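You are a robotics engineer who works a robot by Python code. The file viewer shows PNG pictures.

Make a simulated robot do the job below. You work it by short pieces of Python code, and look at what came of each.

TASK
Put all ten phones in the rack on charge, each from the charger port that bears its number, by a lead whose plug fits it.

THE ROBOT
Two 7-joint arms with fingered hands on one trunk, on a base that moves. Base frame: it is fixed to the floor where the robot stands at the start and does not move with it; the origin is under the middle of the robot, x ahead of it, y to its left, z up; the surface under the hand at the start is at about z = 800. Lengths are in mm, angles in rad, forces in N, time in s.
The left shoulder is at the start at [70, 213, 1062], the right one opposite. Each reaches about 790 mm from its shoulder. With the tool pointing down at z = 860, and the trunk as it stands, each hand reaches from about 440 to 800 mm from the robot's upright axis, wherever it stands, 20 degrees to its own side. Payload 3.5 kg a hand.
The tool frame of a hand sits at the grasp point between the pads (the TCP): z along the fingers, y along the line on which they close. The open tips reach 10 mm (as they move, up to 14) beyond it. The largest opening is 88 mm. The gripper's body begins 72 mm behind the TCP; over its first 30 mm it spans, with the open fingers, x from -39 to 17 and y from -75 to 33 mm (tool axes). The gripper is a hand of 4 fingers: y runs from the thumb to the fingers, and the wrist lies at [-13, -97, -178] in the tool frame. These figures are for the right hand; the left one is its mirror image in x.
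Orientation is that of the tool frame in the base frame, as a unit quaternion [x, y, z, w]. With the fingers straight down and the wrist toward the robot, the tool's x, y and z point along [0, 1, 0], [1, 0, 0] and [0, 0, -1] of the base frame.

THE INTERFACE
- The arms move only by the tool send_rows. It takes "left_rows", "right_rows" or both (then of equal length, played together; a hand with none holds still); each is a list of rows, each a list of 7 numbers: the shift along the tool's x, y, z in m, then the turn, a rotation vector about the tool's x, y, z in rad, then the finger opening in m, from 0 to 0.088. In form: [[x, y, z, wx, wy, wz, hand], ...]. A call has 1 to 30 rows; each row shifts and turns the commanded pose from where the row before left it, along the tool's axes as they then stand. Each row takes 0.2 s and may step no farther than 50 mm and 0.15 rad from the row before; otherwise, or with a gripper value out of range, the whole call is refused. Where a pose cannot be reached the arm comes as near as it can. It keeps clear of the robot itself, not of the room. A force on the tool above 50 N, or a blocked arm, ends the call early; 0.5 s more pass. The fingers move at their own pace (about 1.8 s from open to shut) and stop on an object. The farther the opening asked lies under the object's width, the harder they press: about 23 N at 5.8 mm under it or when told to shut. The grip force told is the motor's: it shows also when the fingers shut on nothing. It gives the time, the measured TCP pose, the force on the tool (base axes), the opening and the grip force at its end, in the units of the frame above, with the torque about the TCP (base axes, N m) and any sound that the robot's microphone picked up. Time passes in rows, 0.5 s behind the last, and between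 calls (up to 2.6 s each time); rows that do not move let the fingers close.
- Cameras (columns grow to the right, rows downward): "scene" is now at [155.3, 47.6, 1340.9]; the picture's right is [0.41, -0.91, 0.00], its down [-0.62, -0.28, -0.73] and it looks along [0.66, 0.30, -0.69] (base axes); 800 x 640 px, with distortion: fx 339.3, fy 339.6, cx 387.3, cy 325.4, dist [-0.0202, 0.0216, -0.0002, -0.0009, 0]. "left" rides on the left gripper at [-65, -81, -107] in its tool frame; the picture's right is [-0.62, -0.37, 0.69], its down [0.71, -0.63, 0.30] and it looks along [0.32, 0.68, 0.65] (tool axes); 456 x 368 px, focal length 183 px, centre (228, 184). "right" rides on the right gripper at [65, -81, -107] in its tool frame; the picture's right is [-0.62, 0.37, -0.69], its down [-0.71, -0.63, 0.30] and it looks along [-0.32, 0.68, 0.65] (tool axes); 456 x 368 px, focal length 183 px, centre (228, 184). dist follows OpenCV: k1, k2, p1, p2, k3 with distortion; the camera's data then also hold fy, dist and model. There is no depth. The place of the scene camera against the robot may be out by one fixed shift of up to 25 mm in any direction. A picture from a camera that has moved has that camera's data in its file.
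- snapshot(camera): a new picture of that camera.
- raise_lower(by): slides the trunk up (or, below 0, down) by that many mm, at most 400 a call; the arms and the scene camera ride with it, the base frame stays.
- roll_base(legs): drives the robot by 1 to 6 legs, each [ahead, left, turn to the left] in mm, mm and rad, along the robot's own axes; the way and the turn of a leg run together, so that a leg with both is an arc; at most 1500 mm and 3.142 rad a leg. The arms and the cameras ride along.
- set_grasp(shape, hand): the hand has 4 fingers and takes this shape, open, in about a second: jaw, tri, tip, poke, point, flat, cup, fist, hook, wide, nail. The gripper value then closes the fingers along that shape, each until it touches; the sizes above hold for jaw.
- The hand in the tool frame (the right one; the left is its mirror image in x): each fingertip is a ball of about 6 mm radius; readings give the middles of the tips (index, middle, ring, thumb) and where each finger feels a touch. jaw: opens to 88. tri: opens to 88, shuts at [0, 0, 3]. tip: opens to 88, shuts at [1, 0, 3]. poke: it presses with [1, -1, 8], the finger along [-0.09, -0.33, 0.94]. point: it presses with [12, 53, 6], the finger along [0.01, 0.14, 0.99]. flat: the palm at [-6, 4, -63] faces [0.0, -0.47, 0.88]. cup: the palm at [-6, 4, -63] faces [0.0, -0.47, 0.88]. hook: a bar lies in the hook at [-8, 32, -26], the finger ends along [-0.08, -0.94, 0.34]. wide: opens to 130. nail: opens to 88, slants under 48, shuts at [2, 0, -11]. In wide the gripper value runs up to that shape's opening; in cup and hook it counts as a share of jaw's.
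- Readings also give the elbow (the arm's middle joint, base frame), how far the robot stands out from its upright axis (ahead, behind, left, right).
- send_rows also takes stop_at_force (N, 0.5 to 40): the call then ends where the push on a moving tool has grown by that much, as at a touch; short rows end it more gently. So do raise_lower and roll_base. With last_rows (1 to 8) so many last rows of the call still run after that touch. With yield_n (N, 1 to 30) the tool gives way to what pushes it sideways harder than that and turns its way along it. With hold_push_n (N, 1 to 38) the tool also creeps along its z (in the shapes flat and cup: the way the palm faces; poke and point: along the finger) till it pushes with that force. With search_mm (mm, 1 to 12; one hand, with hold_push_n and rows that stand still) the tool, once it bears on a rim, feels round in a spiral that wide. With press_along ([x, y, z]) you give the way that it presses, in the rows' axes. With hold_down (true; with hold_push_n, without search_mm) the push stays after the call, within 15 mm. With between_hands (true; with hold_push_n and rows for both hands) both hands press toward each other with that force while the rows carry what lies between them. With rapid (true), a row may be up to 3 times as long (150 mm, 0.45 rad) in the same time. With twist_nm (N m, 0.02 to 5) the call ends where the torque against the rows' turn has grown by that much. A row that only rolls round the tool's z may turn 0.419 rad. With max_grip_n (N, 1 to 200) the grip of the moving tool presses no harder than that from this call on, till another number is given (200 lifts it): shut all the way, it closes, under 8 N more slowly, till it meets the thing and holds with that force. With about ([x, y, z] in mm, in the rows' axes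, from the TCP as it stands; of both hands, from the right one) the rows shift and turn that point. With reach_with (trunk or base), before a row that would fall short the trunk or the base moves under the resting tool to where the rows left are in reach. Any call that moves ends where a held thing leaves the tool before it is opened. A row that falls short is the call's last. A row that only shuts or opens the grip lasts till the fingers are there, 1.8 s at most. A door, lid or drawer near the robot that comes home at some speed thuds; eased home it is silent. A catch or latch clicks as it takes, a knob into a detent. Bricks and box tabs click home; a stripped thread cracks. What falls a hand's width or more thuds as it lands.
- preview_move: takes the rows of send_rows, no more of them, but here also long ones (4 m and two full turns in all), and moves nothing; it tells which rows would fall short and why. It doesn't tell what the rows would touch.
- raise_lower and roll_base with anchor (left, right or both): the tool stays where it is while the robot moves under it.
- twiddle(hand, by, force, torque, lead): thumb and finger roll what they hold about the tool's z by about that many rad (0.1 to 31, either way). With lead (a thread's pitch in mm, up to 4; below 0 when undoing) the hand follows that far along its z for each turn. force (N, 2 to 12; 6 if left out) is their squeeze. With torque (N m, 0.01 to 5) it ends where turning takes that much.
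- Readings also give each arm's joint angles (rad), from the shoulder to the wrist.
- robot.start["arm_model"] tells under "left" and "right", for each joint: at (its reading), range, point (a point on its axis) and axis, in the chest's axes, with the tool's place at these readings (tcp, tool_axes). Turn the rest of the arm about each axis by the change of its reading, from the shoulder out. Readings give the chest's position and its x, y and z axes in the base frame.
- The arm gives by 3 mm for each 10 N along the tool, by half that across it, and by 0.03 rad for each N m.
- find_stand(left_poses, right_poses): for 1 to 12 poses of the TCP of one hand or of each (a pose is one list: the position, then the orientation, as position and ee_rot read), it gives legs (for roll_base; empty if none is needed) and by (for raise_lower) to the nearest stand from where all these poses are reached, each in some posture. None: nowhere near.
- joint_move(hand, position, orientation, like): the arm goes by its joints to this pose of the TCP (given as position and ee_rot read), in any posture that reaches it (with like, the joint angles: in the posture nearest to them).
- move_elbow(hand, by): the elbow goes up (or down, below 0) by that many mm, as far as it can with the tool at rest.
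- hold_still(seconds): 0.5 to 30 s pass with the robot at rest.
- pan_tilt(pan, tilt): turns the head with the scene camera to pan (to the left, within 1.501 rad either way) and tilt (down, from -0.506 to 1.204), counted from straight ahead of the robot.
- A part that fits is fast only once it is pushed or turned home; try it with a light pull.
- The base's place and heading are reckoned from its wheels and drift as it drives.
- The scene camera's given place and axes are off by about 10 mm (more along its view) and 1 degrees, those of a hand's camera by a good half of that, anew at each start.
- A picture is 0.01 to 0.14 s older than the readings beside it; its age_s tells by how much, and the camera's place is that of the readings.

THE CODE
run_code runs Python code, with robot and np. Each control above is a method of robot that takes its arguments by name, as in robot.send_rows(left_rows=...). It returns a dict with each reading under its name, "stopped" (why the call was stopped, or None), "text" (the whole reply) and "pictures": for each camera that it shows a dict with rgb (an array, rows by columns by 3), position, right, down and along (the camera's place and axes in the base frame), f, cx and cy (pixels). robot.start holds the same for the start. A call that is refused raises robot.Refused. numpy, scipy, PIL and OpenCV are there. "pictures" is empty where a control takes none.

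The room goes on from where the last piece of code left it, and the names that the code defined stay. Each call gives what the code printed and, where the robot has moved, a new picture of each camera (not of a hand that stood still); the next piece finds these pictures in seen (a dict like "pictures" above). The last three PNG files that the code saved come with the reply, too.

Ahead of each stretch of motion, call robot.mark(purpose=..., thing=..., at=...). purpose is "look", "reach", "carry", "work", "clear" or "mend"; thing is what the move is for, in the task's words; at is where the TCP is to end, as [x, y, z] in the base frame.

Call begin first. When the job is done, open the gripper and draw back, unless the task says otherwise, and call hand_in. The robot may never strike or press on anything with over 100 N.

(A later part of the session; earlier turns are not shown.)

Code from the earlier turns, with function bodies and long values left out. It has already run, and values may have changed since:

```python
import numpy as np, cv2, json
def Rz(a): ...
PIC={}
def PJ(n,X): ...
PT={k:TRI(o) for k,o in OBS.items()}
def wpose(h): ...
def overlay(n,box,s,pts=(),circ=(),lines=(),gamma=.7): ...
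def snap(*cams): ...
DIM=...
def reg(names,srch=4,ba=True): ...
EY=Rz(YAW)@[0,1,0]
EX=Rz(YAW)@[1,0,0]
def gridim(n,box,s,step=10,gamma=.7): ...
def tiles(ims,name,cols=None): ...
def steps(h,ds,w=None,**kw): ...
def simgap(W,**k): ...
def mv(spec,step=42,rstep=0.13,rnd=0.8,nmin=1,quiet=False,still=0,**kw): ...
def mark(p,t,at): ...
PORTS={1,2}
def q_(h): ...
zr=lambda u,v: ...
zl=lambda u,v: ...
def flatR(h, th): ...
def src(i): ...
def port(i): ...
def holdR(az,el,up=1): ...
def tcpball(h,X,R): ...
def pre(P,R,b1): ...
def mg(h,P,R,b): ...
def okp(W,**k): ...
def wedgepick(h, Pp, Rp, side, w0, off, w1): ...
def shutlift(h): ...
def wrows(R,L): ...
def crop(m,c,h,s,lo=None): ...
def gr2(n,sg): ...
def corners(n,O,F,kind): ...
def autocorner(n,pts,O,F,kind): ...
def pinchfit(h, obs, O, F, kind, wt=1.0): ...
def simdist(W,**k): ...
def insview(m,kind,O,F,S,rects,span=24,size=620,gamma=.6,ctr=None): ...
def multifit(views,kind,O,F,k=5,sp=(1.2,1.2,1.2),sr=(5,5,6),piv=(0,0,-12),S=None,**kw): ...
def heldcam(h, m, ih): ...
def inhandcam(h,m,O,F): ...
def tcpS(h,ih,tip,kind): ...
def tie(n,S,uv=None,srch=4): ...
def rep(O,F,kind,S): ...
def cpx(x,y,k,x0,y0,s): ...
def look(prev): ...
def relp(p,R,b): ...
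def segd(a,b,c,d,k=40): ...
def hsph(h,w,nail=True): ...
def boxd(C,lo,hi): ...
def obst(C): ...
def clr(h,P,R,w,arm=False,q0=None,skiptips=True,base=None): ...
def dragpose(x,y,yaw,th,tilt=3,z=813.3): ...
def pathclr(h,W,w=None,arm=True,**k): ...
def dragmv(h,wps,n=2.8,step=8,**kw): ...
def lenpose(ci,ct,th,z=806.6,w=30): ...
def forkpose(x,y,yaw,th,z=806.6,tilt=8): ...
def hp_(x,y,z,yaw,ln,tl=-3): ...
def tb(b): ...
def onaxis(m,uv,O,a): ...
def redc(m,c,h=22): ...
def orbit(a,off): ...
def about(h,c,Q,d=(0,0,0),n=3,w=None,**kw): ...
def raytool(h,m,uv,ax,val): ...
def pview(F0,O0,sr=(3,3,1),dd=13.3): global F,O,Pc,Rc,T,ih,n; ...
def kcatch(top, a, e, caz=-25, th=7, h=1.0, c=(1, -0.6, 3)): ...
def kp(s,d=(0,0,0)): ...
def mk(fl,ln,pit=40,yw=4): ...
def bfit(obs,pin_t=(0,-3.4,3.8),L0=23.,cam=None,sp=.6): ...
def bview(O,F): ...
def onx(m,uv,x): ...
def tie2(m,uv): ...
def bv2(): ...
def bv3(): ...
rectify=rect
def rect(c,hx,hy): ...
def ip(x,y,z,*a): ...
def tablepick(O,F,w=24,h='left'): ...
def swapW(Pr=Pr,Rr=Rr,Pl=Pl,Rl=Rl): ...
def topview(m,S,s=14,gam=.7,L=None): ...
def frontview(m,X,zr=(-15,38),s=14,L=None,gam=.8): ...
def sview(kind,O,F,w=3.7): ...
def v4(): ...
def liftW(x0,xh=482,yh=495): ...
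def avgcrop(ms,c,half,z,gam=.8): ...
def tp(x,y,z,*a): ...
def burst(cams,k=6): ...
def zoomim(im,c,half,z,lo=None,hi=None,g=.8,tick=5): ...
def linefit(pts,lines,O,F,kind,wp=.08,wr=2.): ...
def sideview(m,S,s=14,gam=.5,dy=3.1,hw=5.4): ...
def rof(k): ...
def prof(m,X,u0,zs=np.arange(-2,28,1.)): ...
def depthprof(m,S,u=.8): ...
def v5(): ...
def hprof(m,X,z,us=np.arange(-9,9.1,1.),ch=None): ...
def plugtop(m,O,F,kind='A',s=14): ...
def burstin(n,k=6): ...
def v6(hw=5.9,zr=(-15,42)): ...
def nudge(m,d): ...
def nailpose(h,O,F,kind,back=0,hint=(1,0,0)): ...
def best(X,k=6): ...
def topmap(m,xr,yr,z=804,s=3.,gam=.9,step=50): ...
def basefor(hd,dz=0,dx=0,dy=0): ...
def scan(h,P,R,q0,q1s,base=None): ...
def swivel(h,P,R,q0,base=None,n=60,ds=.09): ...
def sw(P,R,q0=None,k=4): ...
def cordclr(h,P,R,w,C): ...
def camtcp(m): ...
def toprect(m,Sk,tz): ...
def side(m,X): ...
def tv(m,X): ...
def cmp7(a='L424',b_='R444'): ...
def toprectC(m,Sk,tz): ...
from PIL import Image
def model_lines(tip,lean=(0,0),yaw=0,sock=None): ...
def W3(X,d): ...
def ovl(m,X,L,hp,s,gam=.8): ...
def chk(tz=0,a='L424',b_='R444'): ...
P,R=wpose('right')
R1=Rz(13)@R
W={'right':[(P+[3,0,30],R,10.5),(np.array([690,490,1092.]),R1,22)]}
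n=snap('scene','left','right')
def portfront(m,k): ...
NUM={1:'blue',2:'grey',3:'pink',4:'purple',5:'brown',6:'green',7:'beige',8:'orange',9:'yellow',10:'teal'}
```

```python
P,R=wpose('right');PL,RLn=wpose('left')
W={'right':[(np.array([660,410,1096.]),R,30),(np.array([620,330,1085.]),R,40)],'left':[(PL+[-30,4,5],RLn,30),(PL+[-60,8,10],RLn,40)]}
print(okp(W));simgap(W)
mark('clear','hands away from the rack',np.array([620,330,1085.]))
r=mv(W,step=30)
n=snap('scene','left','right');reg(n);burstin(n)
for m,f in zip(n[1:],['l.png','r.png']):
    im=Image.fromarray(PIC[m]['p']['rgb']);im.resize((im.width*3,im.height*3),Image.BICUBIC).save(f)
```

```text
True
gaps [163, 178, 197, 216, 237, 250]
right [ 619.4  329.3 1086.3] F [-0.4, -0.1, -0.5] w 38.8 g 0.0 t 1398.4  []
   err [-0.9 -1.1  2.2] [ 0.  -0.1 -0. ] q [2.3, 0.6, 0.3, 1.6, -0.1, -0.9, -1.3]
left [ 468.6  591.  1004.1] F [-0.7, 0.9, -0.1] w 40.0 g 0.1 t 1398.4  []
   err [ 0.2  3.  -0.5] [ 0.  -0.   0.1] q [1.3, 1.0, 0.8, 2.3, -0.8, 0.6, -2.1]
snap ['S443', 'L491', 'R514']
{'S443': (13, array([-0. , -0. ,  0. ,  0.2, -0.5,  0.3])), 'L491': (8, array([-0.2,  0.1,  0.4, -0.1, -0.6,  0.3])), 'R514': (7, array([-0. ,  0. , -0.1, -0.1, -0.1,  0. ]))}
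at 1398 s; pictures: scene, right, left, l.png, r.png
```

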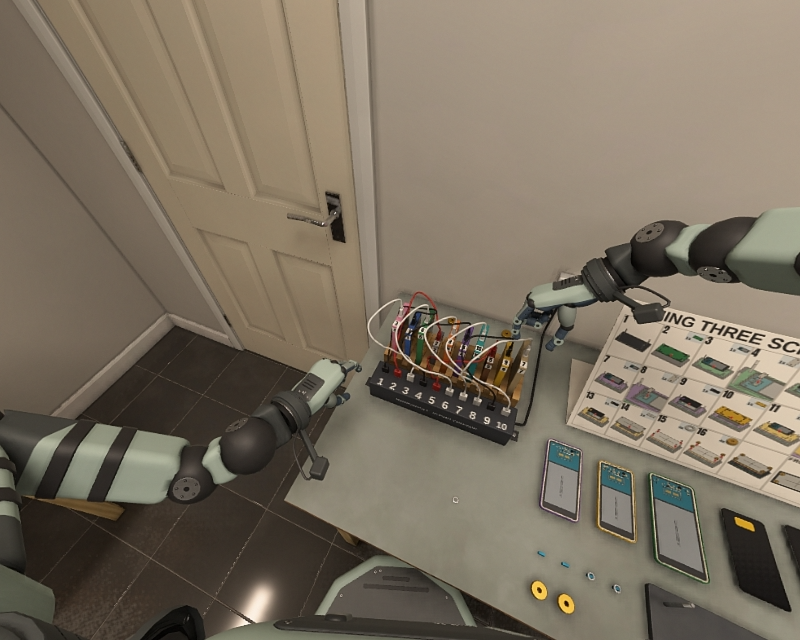

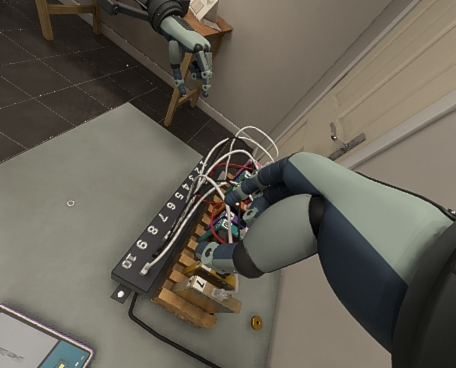

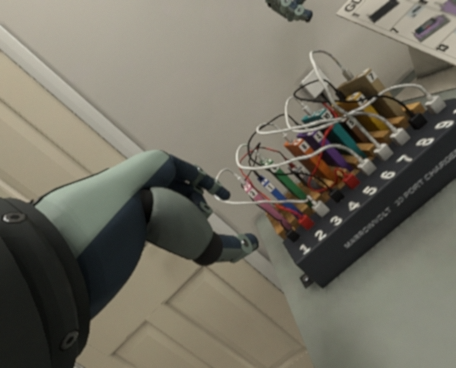

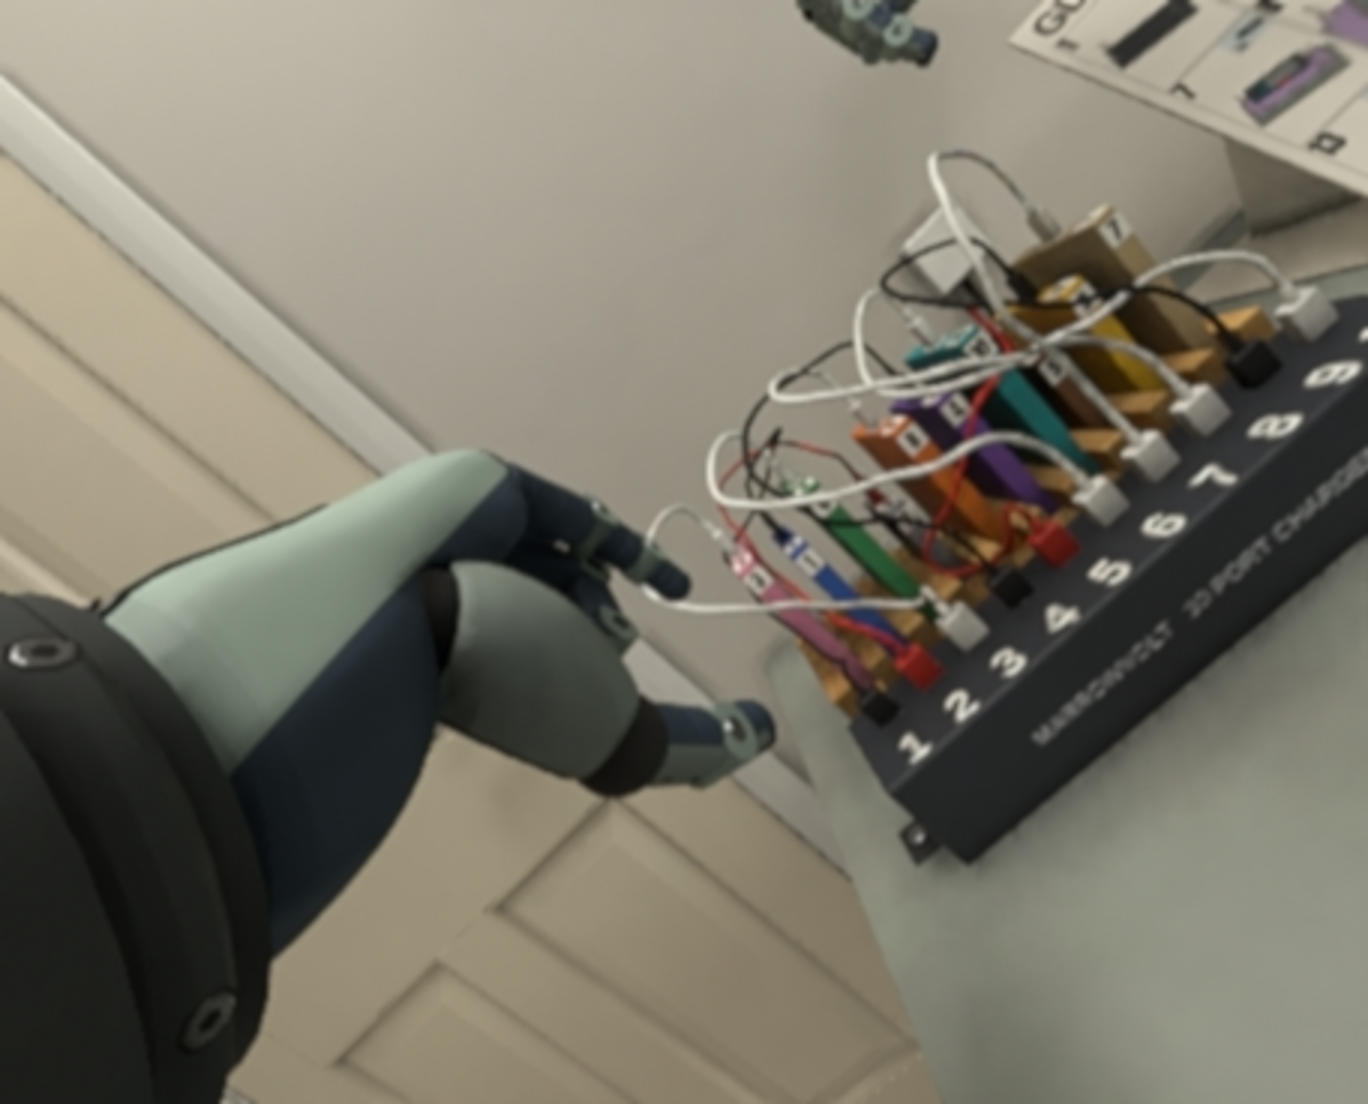

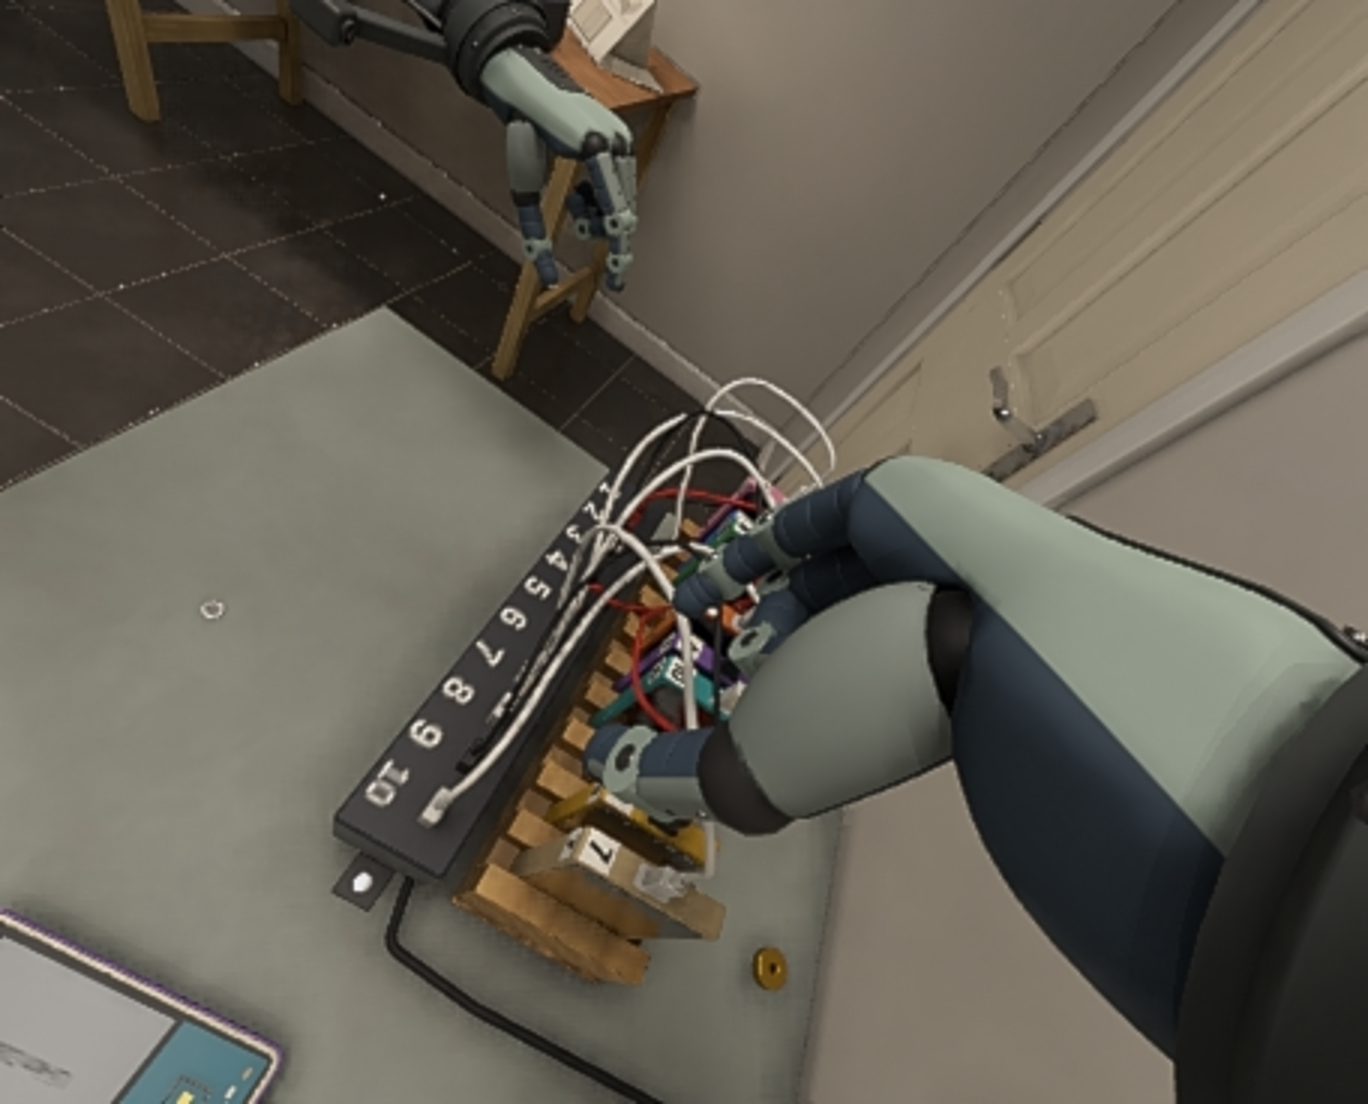

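```python
def seated(k,kind):
    D=DIM[kind];X=PT[NUM[k]];L=[];c=[(-D['W']/2,-D['T']/2),(D['W']/2,-D['T']/2),(D['W']/2,D['T']/2),(-D['W']/2,D['T']/2)]
    for i in range(4):
        a,b=c[i],c[(i+1)%4];L.append((W3(X,(*a,D['L']+.2)),W3(X,(*b,D['L']+.2))));L.append((W3(X,(*a,.2)),W3(X,(*a,D['L']+.2))))
    return L
def ov2(m,k,kind):
    X=PT[NUM[k]];c=PJ(m,X+[0,0,10]);d=np.linalg.norm(PIC[m]['t']-X);hp=max(8,int(26*PIC[m]['K'][0,0]/d));box=(int(c[0])-hp,int(c[1])-hp,int(c[0])+hp,int(c[1])+hp);s=120/hp
    a=overlay(m,box,s,gamma=.5);cv2.putText(a,'%s ph%d'%(m,k),(3,14),0,.5,(255,255,0),1)
    return np.concatenate([a,overlay(m,box,s,lines=seated(k,kind),gamma=.5)],0)
tiles([ov2(*a) for a in[('R512',1,'M'),('L491',1,'M'),('R511',2,'P'),('L491',2,'P'),('R513',4,'M'),('R512',4,'M'),('R513',5,'P'),('S443',5,'P'),('L491',9,'M'),('S443',9,'M'),('R512',3,'C'),('R512',6,'C'),('R512',8,'C'),('R513',10,'C'),('R514',7,'C'),('L491',7,'C')]],'a.png',8)
tiles([portfront('L491',k) for k in range(1,11)],'b.png',10)
tiles([topmap('S1',(270,800),(-150,680),z=803,s=1.15,step=100),topmap('S443',(270,800),(-150,680),z=803,s=1.15,step=100)],'c.png',1)
```

```text
at 1398 s; pictures: a.png, b.png, c.png
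```

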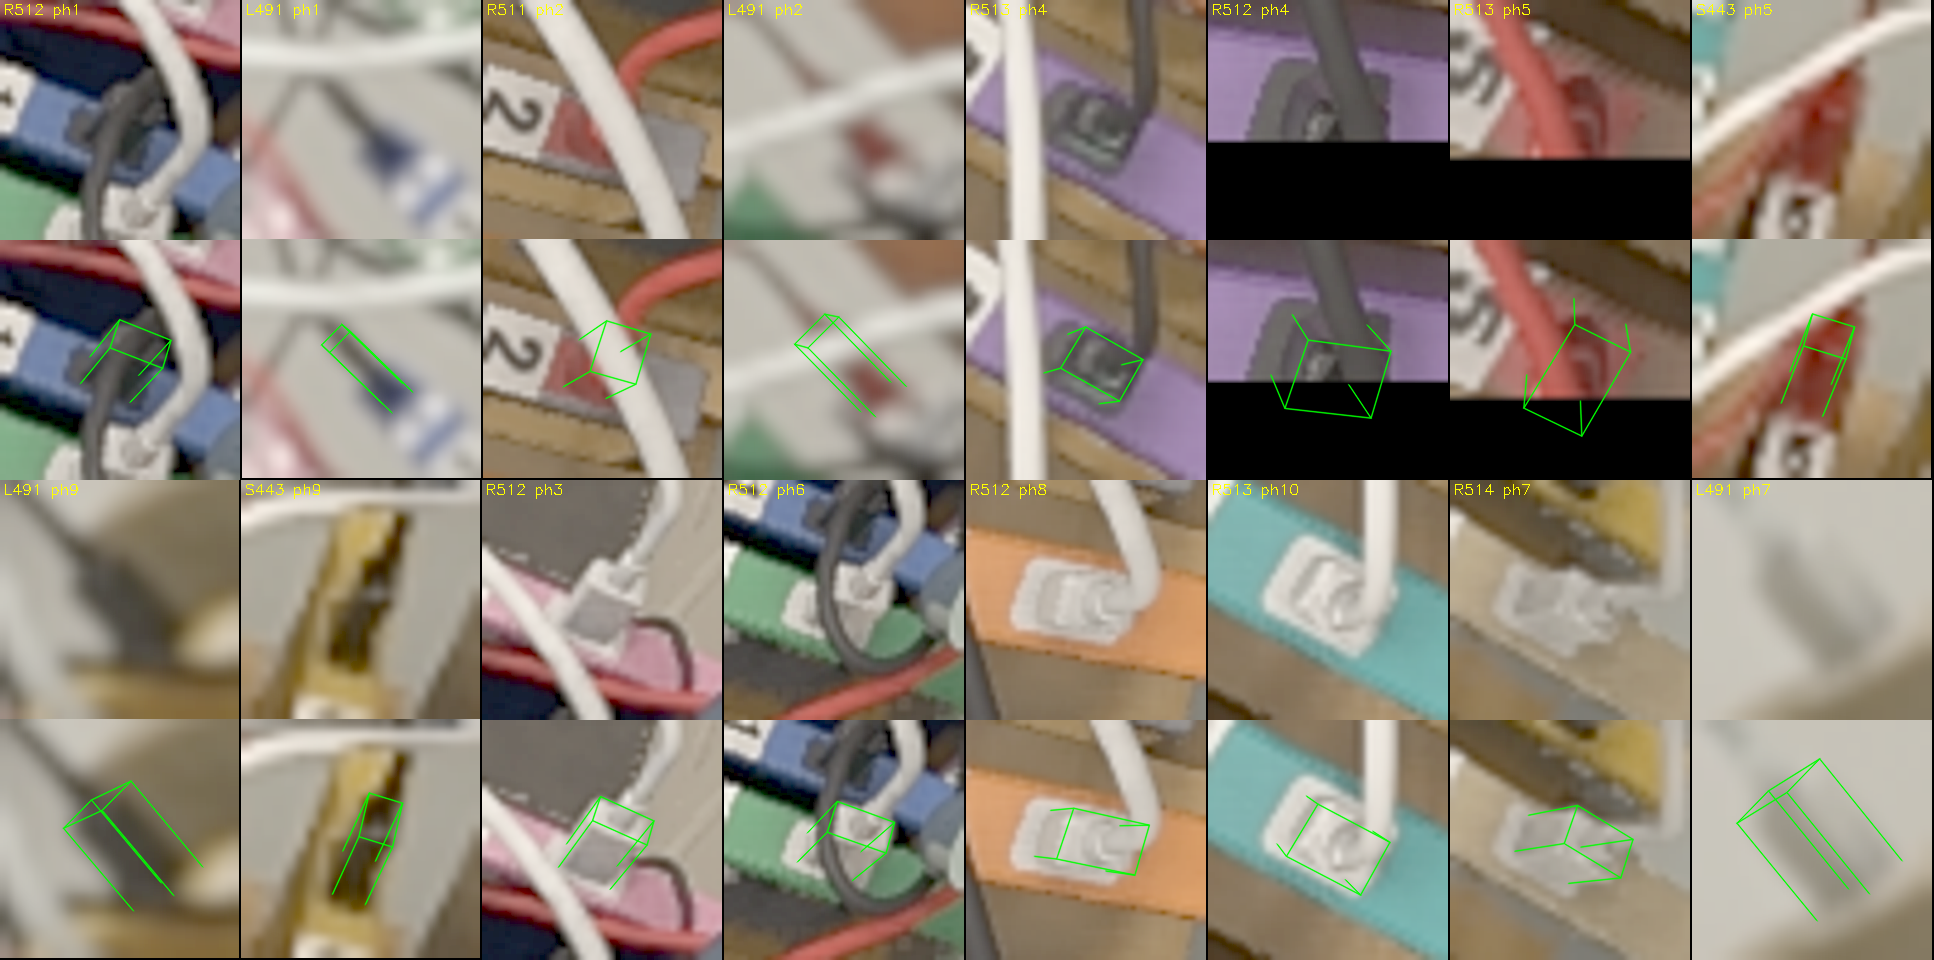

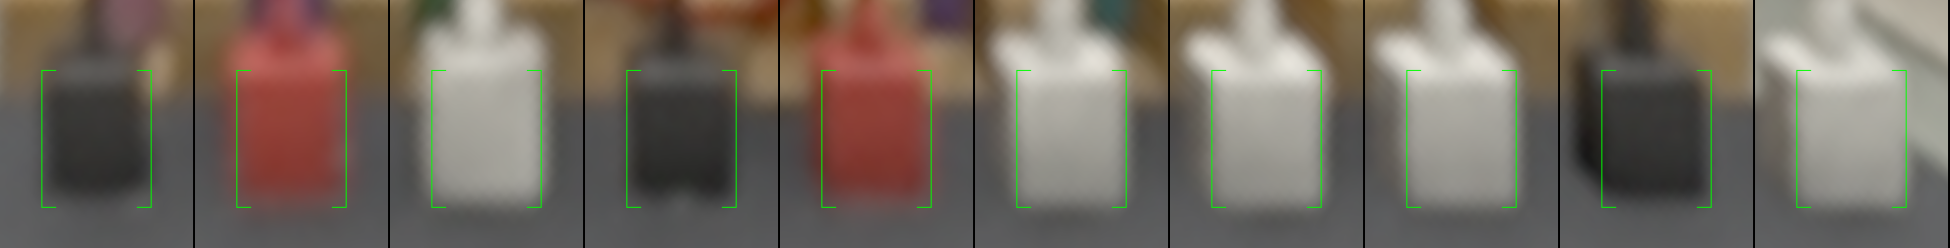

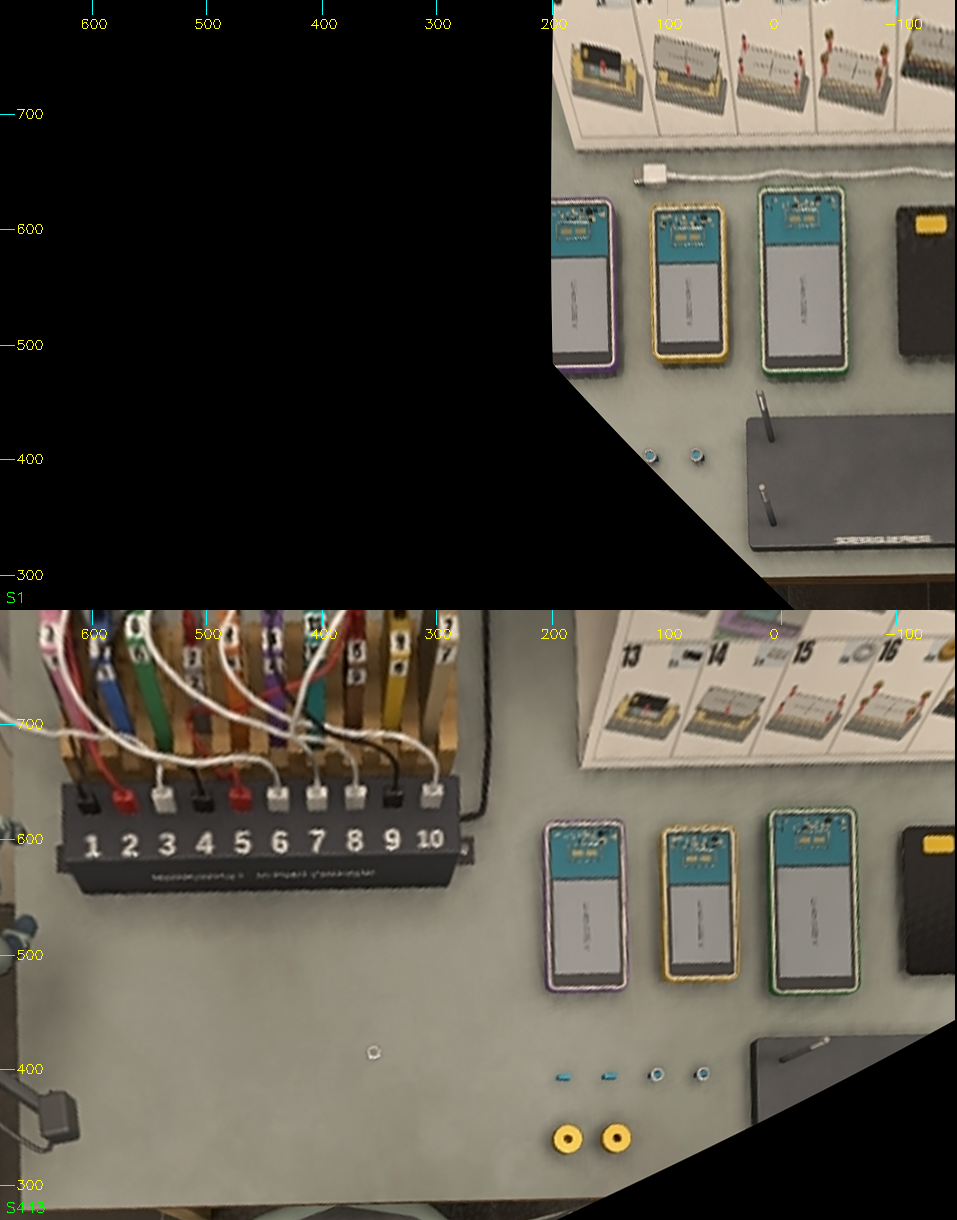

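```python
P,R=wpose('right');PL,RLn=wpose('left')
best_=None
for tgt,yaw in(([540,200,1085.],-25),([560,220,1085.],-15),([570,250,1085.],0)):
    W={'right':[(np.array(tgt),Rz(yaw)@R,88)],'left':[(PL+[-35,10,15],RLn,88)]}
    if okp(W,step=25): best_=W;print(tgt,yaw);break
if best_:
    pathclr('right',{'right':best_['right']},step=25)
    mark('clear','hands away from the rack',best_['right'][0][0])
    r=mv(best_,step=25,still=2)
    n=snap('scene');reg(n);burstin(n)
    tiles([gridim(n[0],(360,280,550,450),7,20,gamma=.7)],'b.png',1)
```

```text
[540, 200, 1085.0] -25
['99', '99', '99', '99', '99', '99', '99', '99']
right [ 539.9  199.9 1083.9] F [-0.2, 0.4, -0.1] w 77.6 g 0.0 t 1401.4  ['right_mean force: [-0.06, -0.14, 0.15]']
   err [-0.2 -0.1 -1.9] [ 0.  -0.1  0.1] q [3.0, 0.8, -0.5, 2.2, -0.1, -0.6, -1.3]
left [ 433.8  601.3 1019.2] F [0.3, 0.4, 0.0] w 76.6 g 0.0 t 1401.4  ['left_mean force: [0.01, 0.25, 0.05]']
   err [0.9 0.5 0.3] [-0.   0.  -0.2] q [1.4, 1.1, 0.8, 2.5, -0.8, 0.6, -2.2]
snap ['S444']
{'S444': (13, array([-0.1, -0. , -0. ,  0.1, -0.5,  0.4]))}
at 1405 s; pictures: scene, right, left, b.png
```

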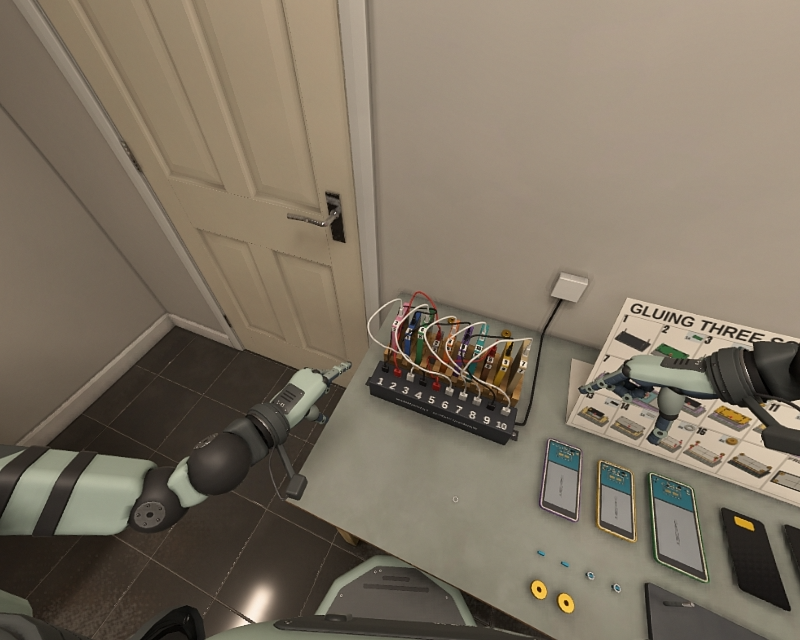

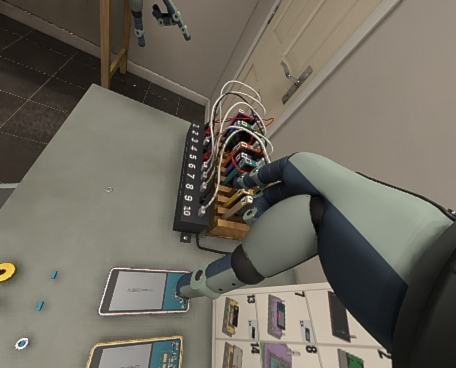

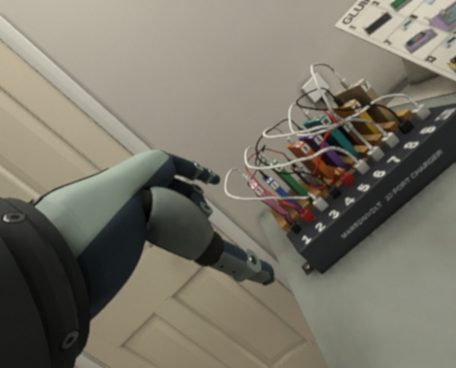

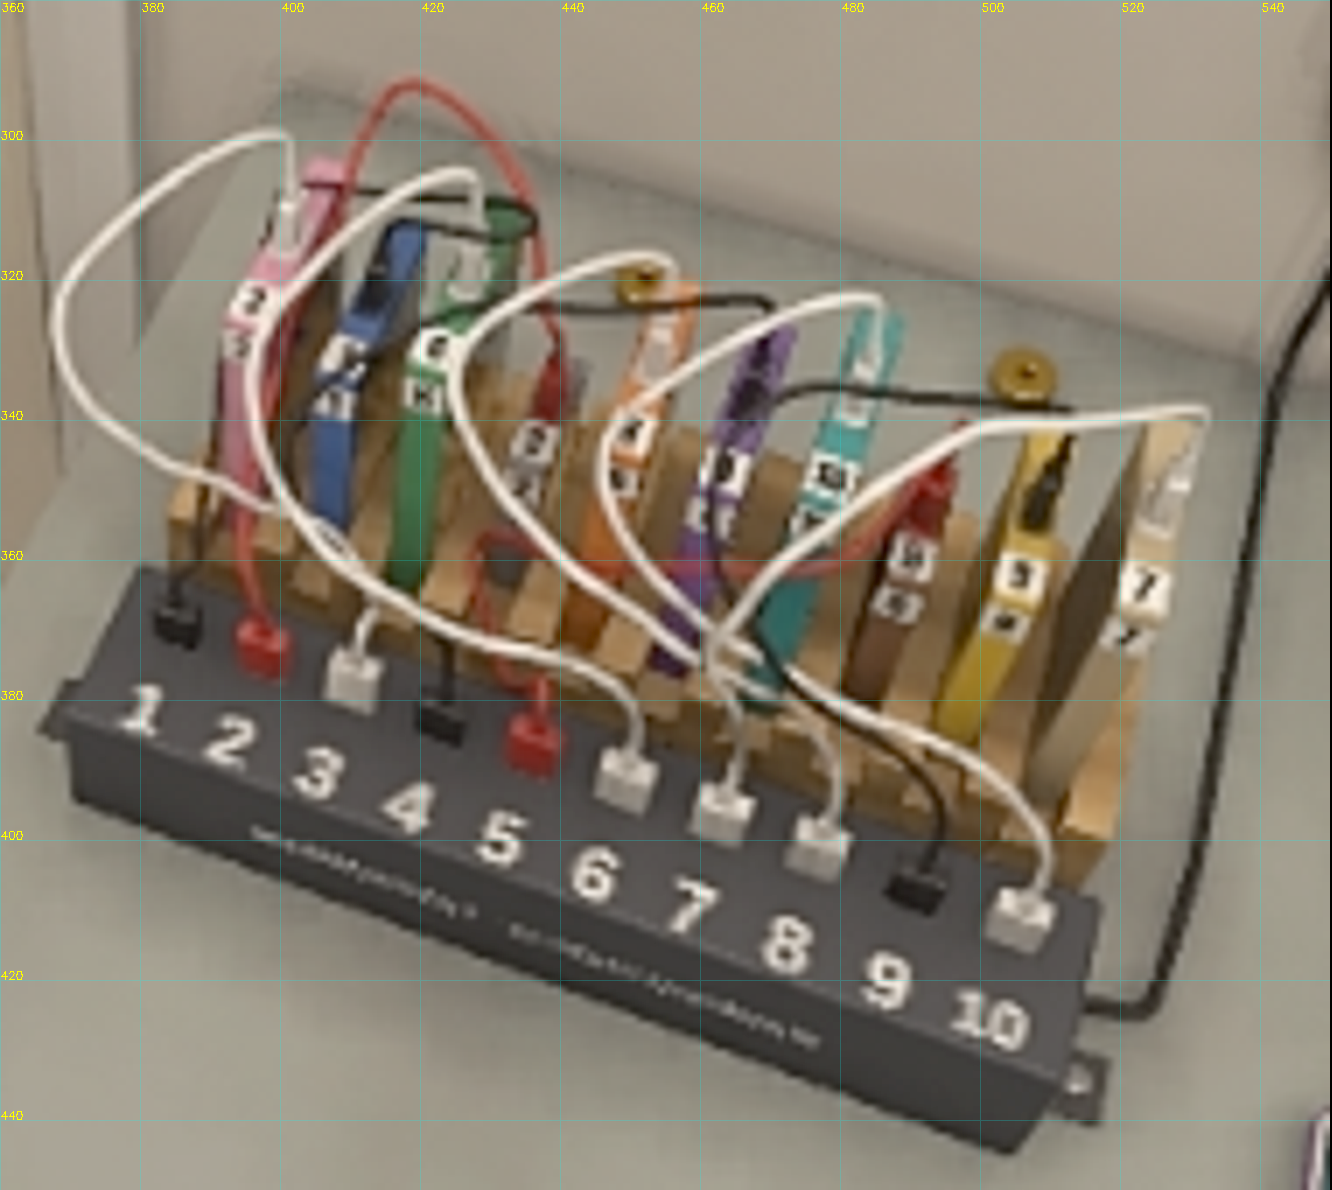

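Request:
hand_in()

```text
Handed in.
```

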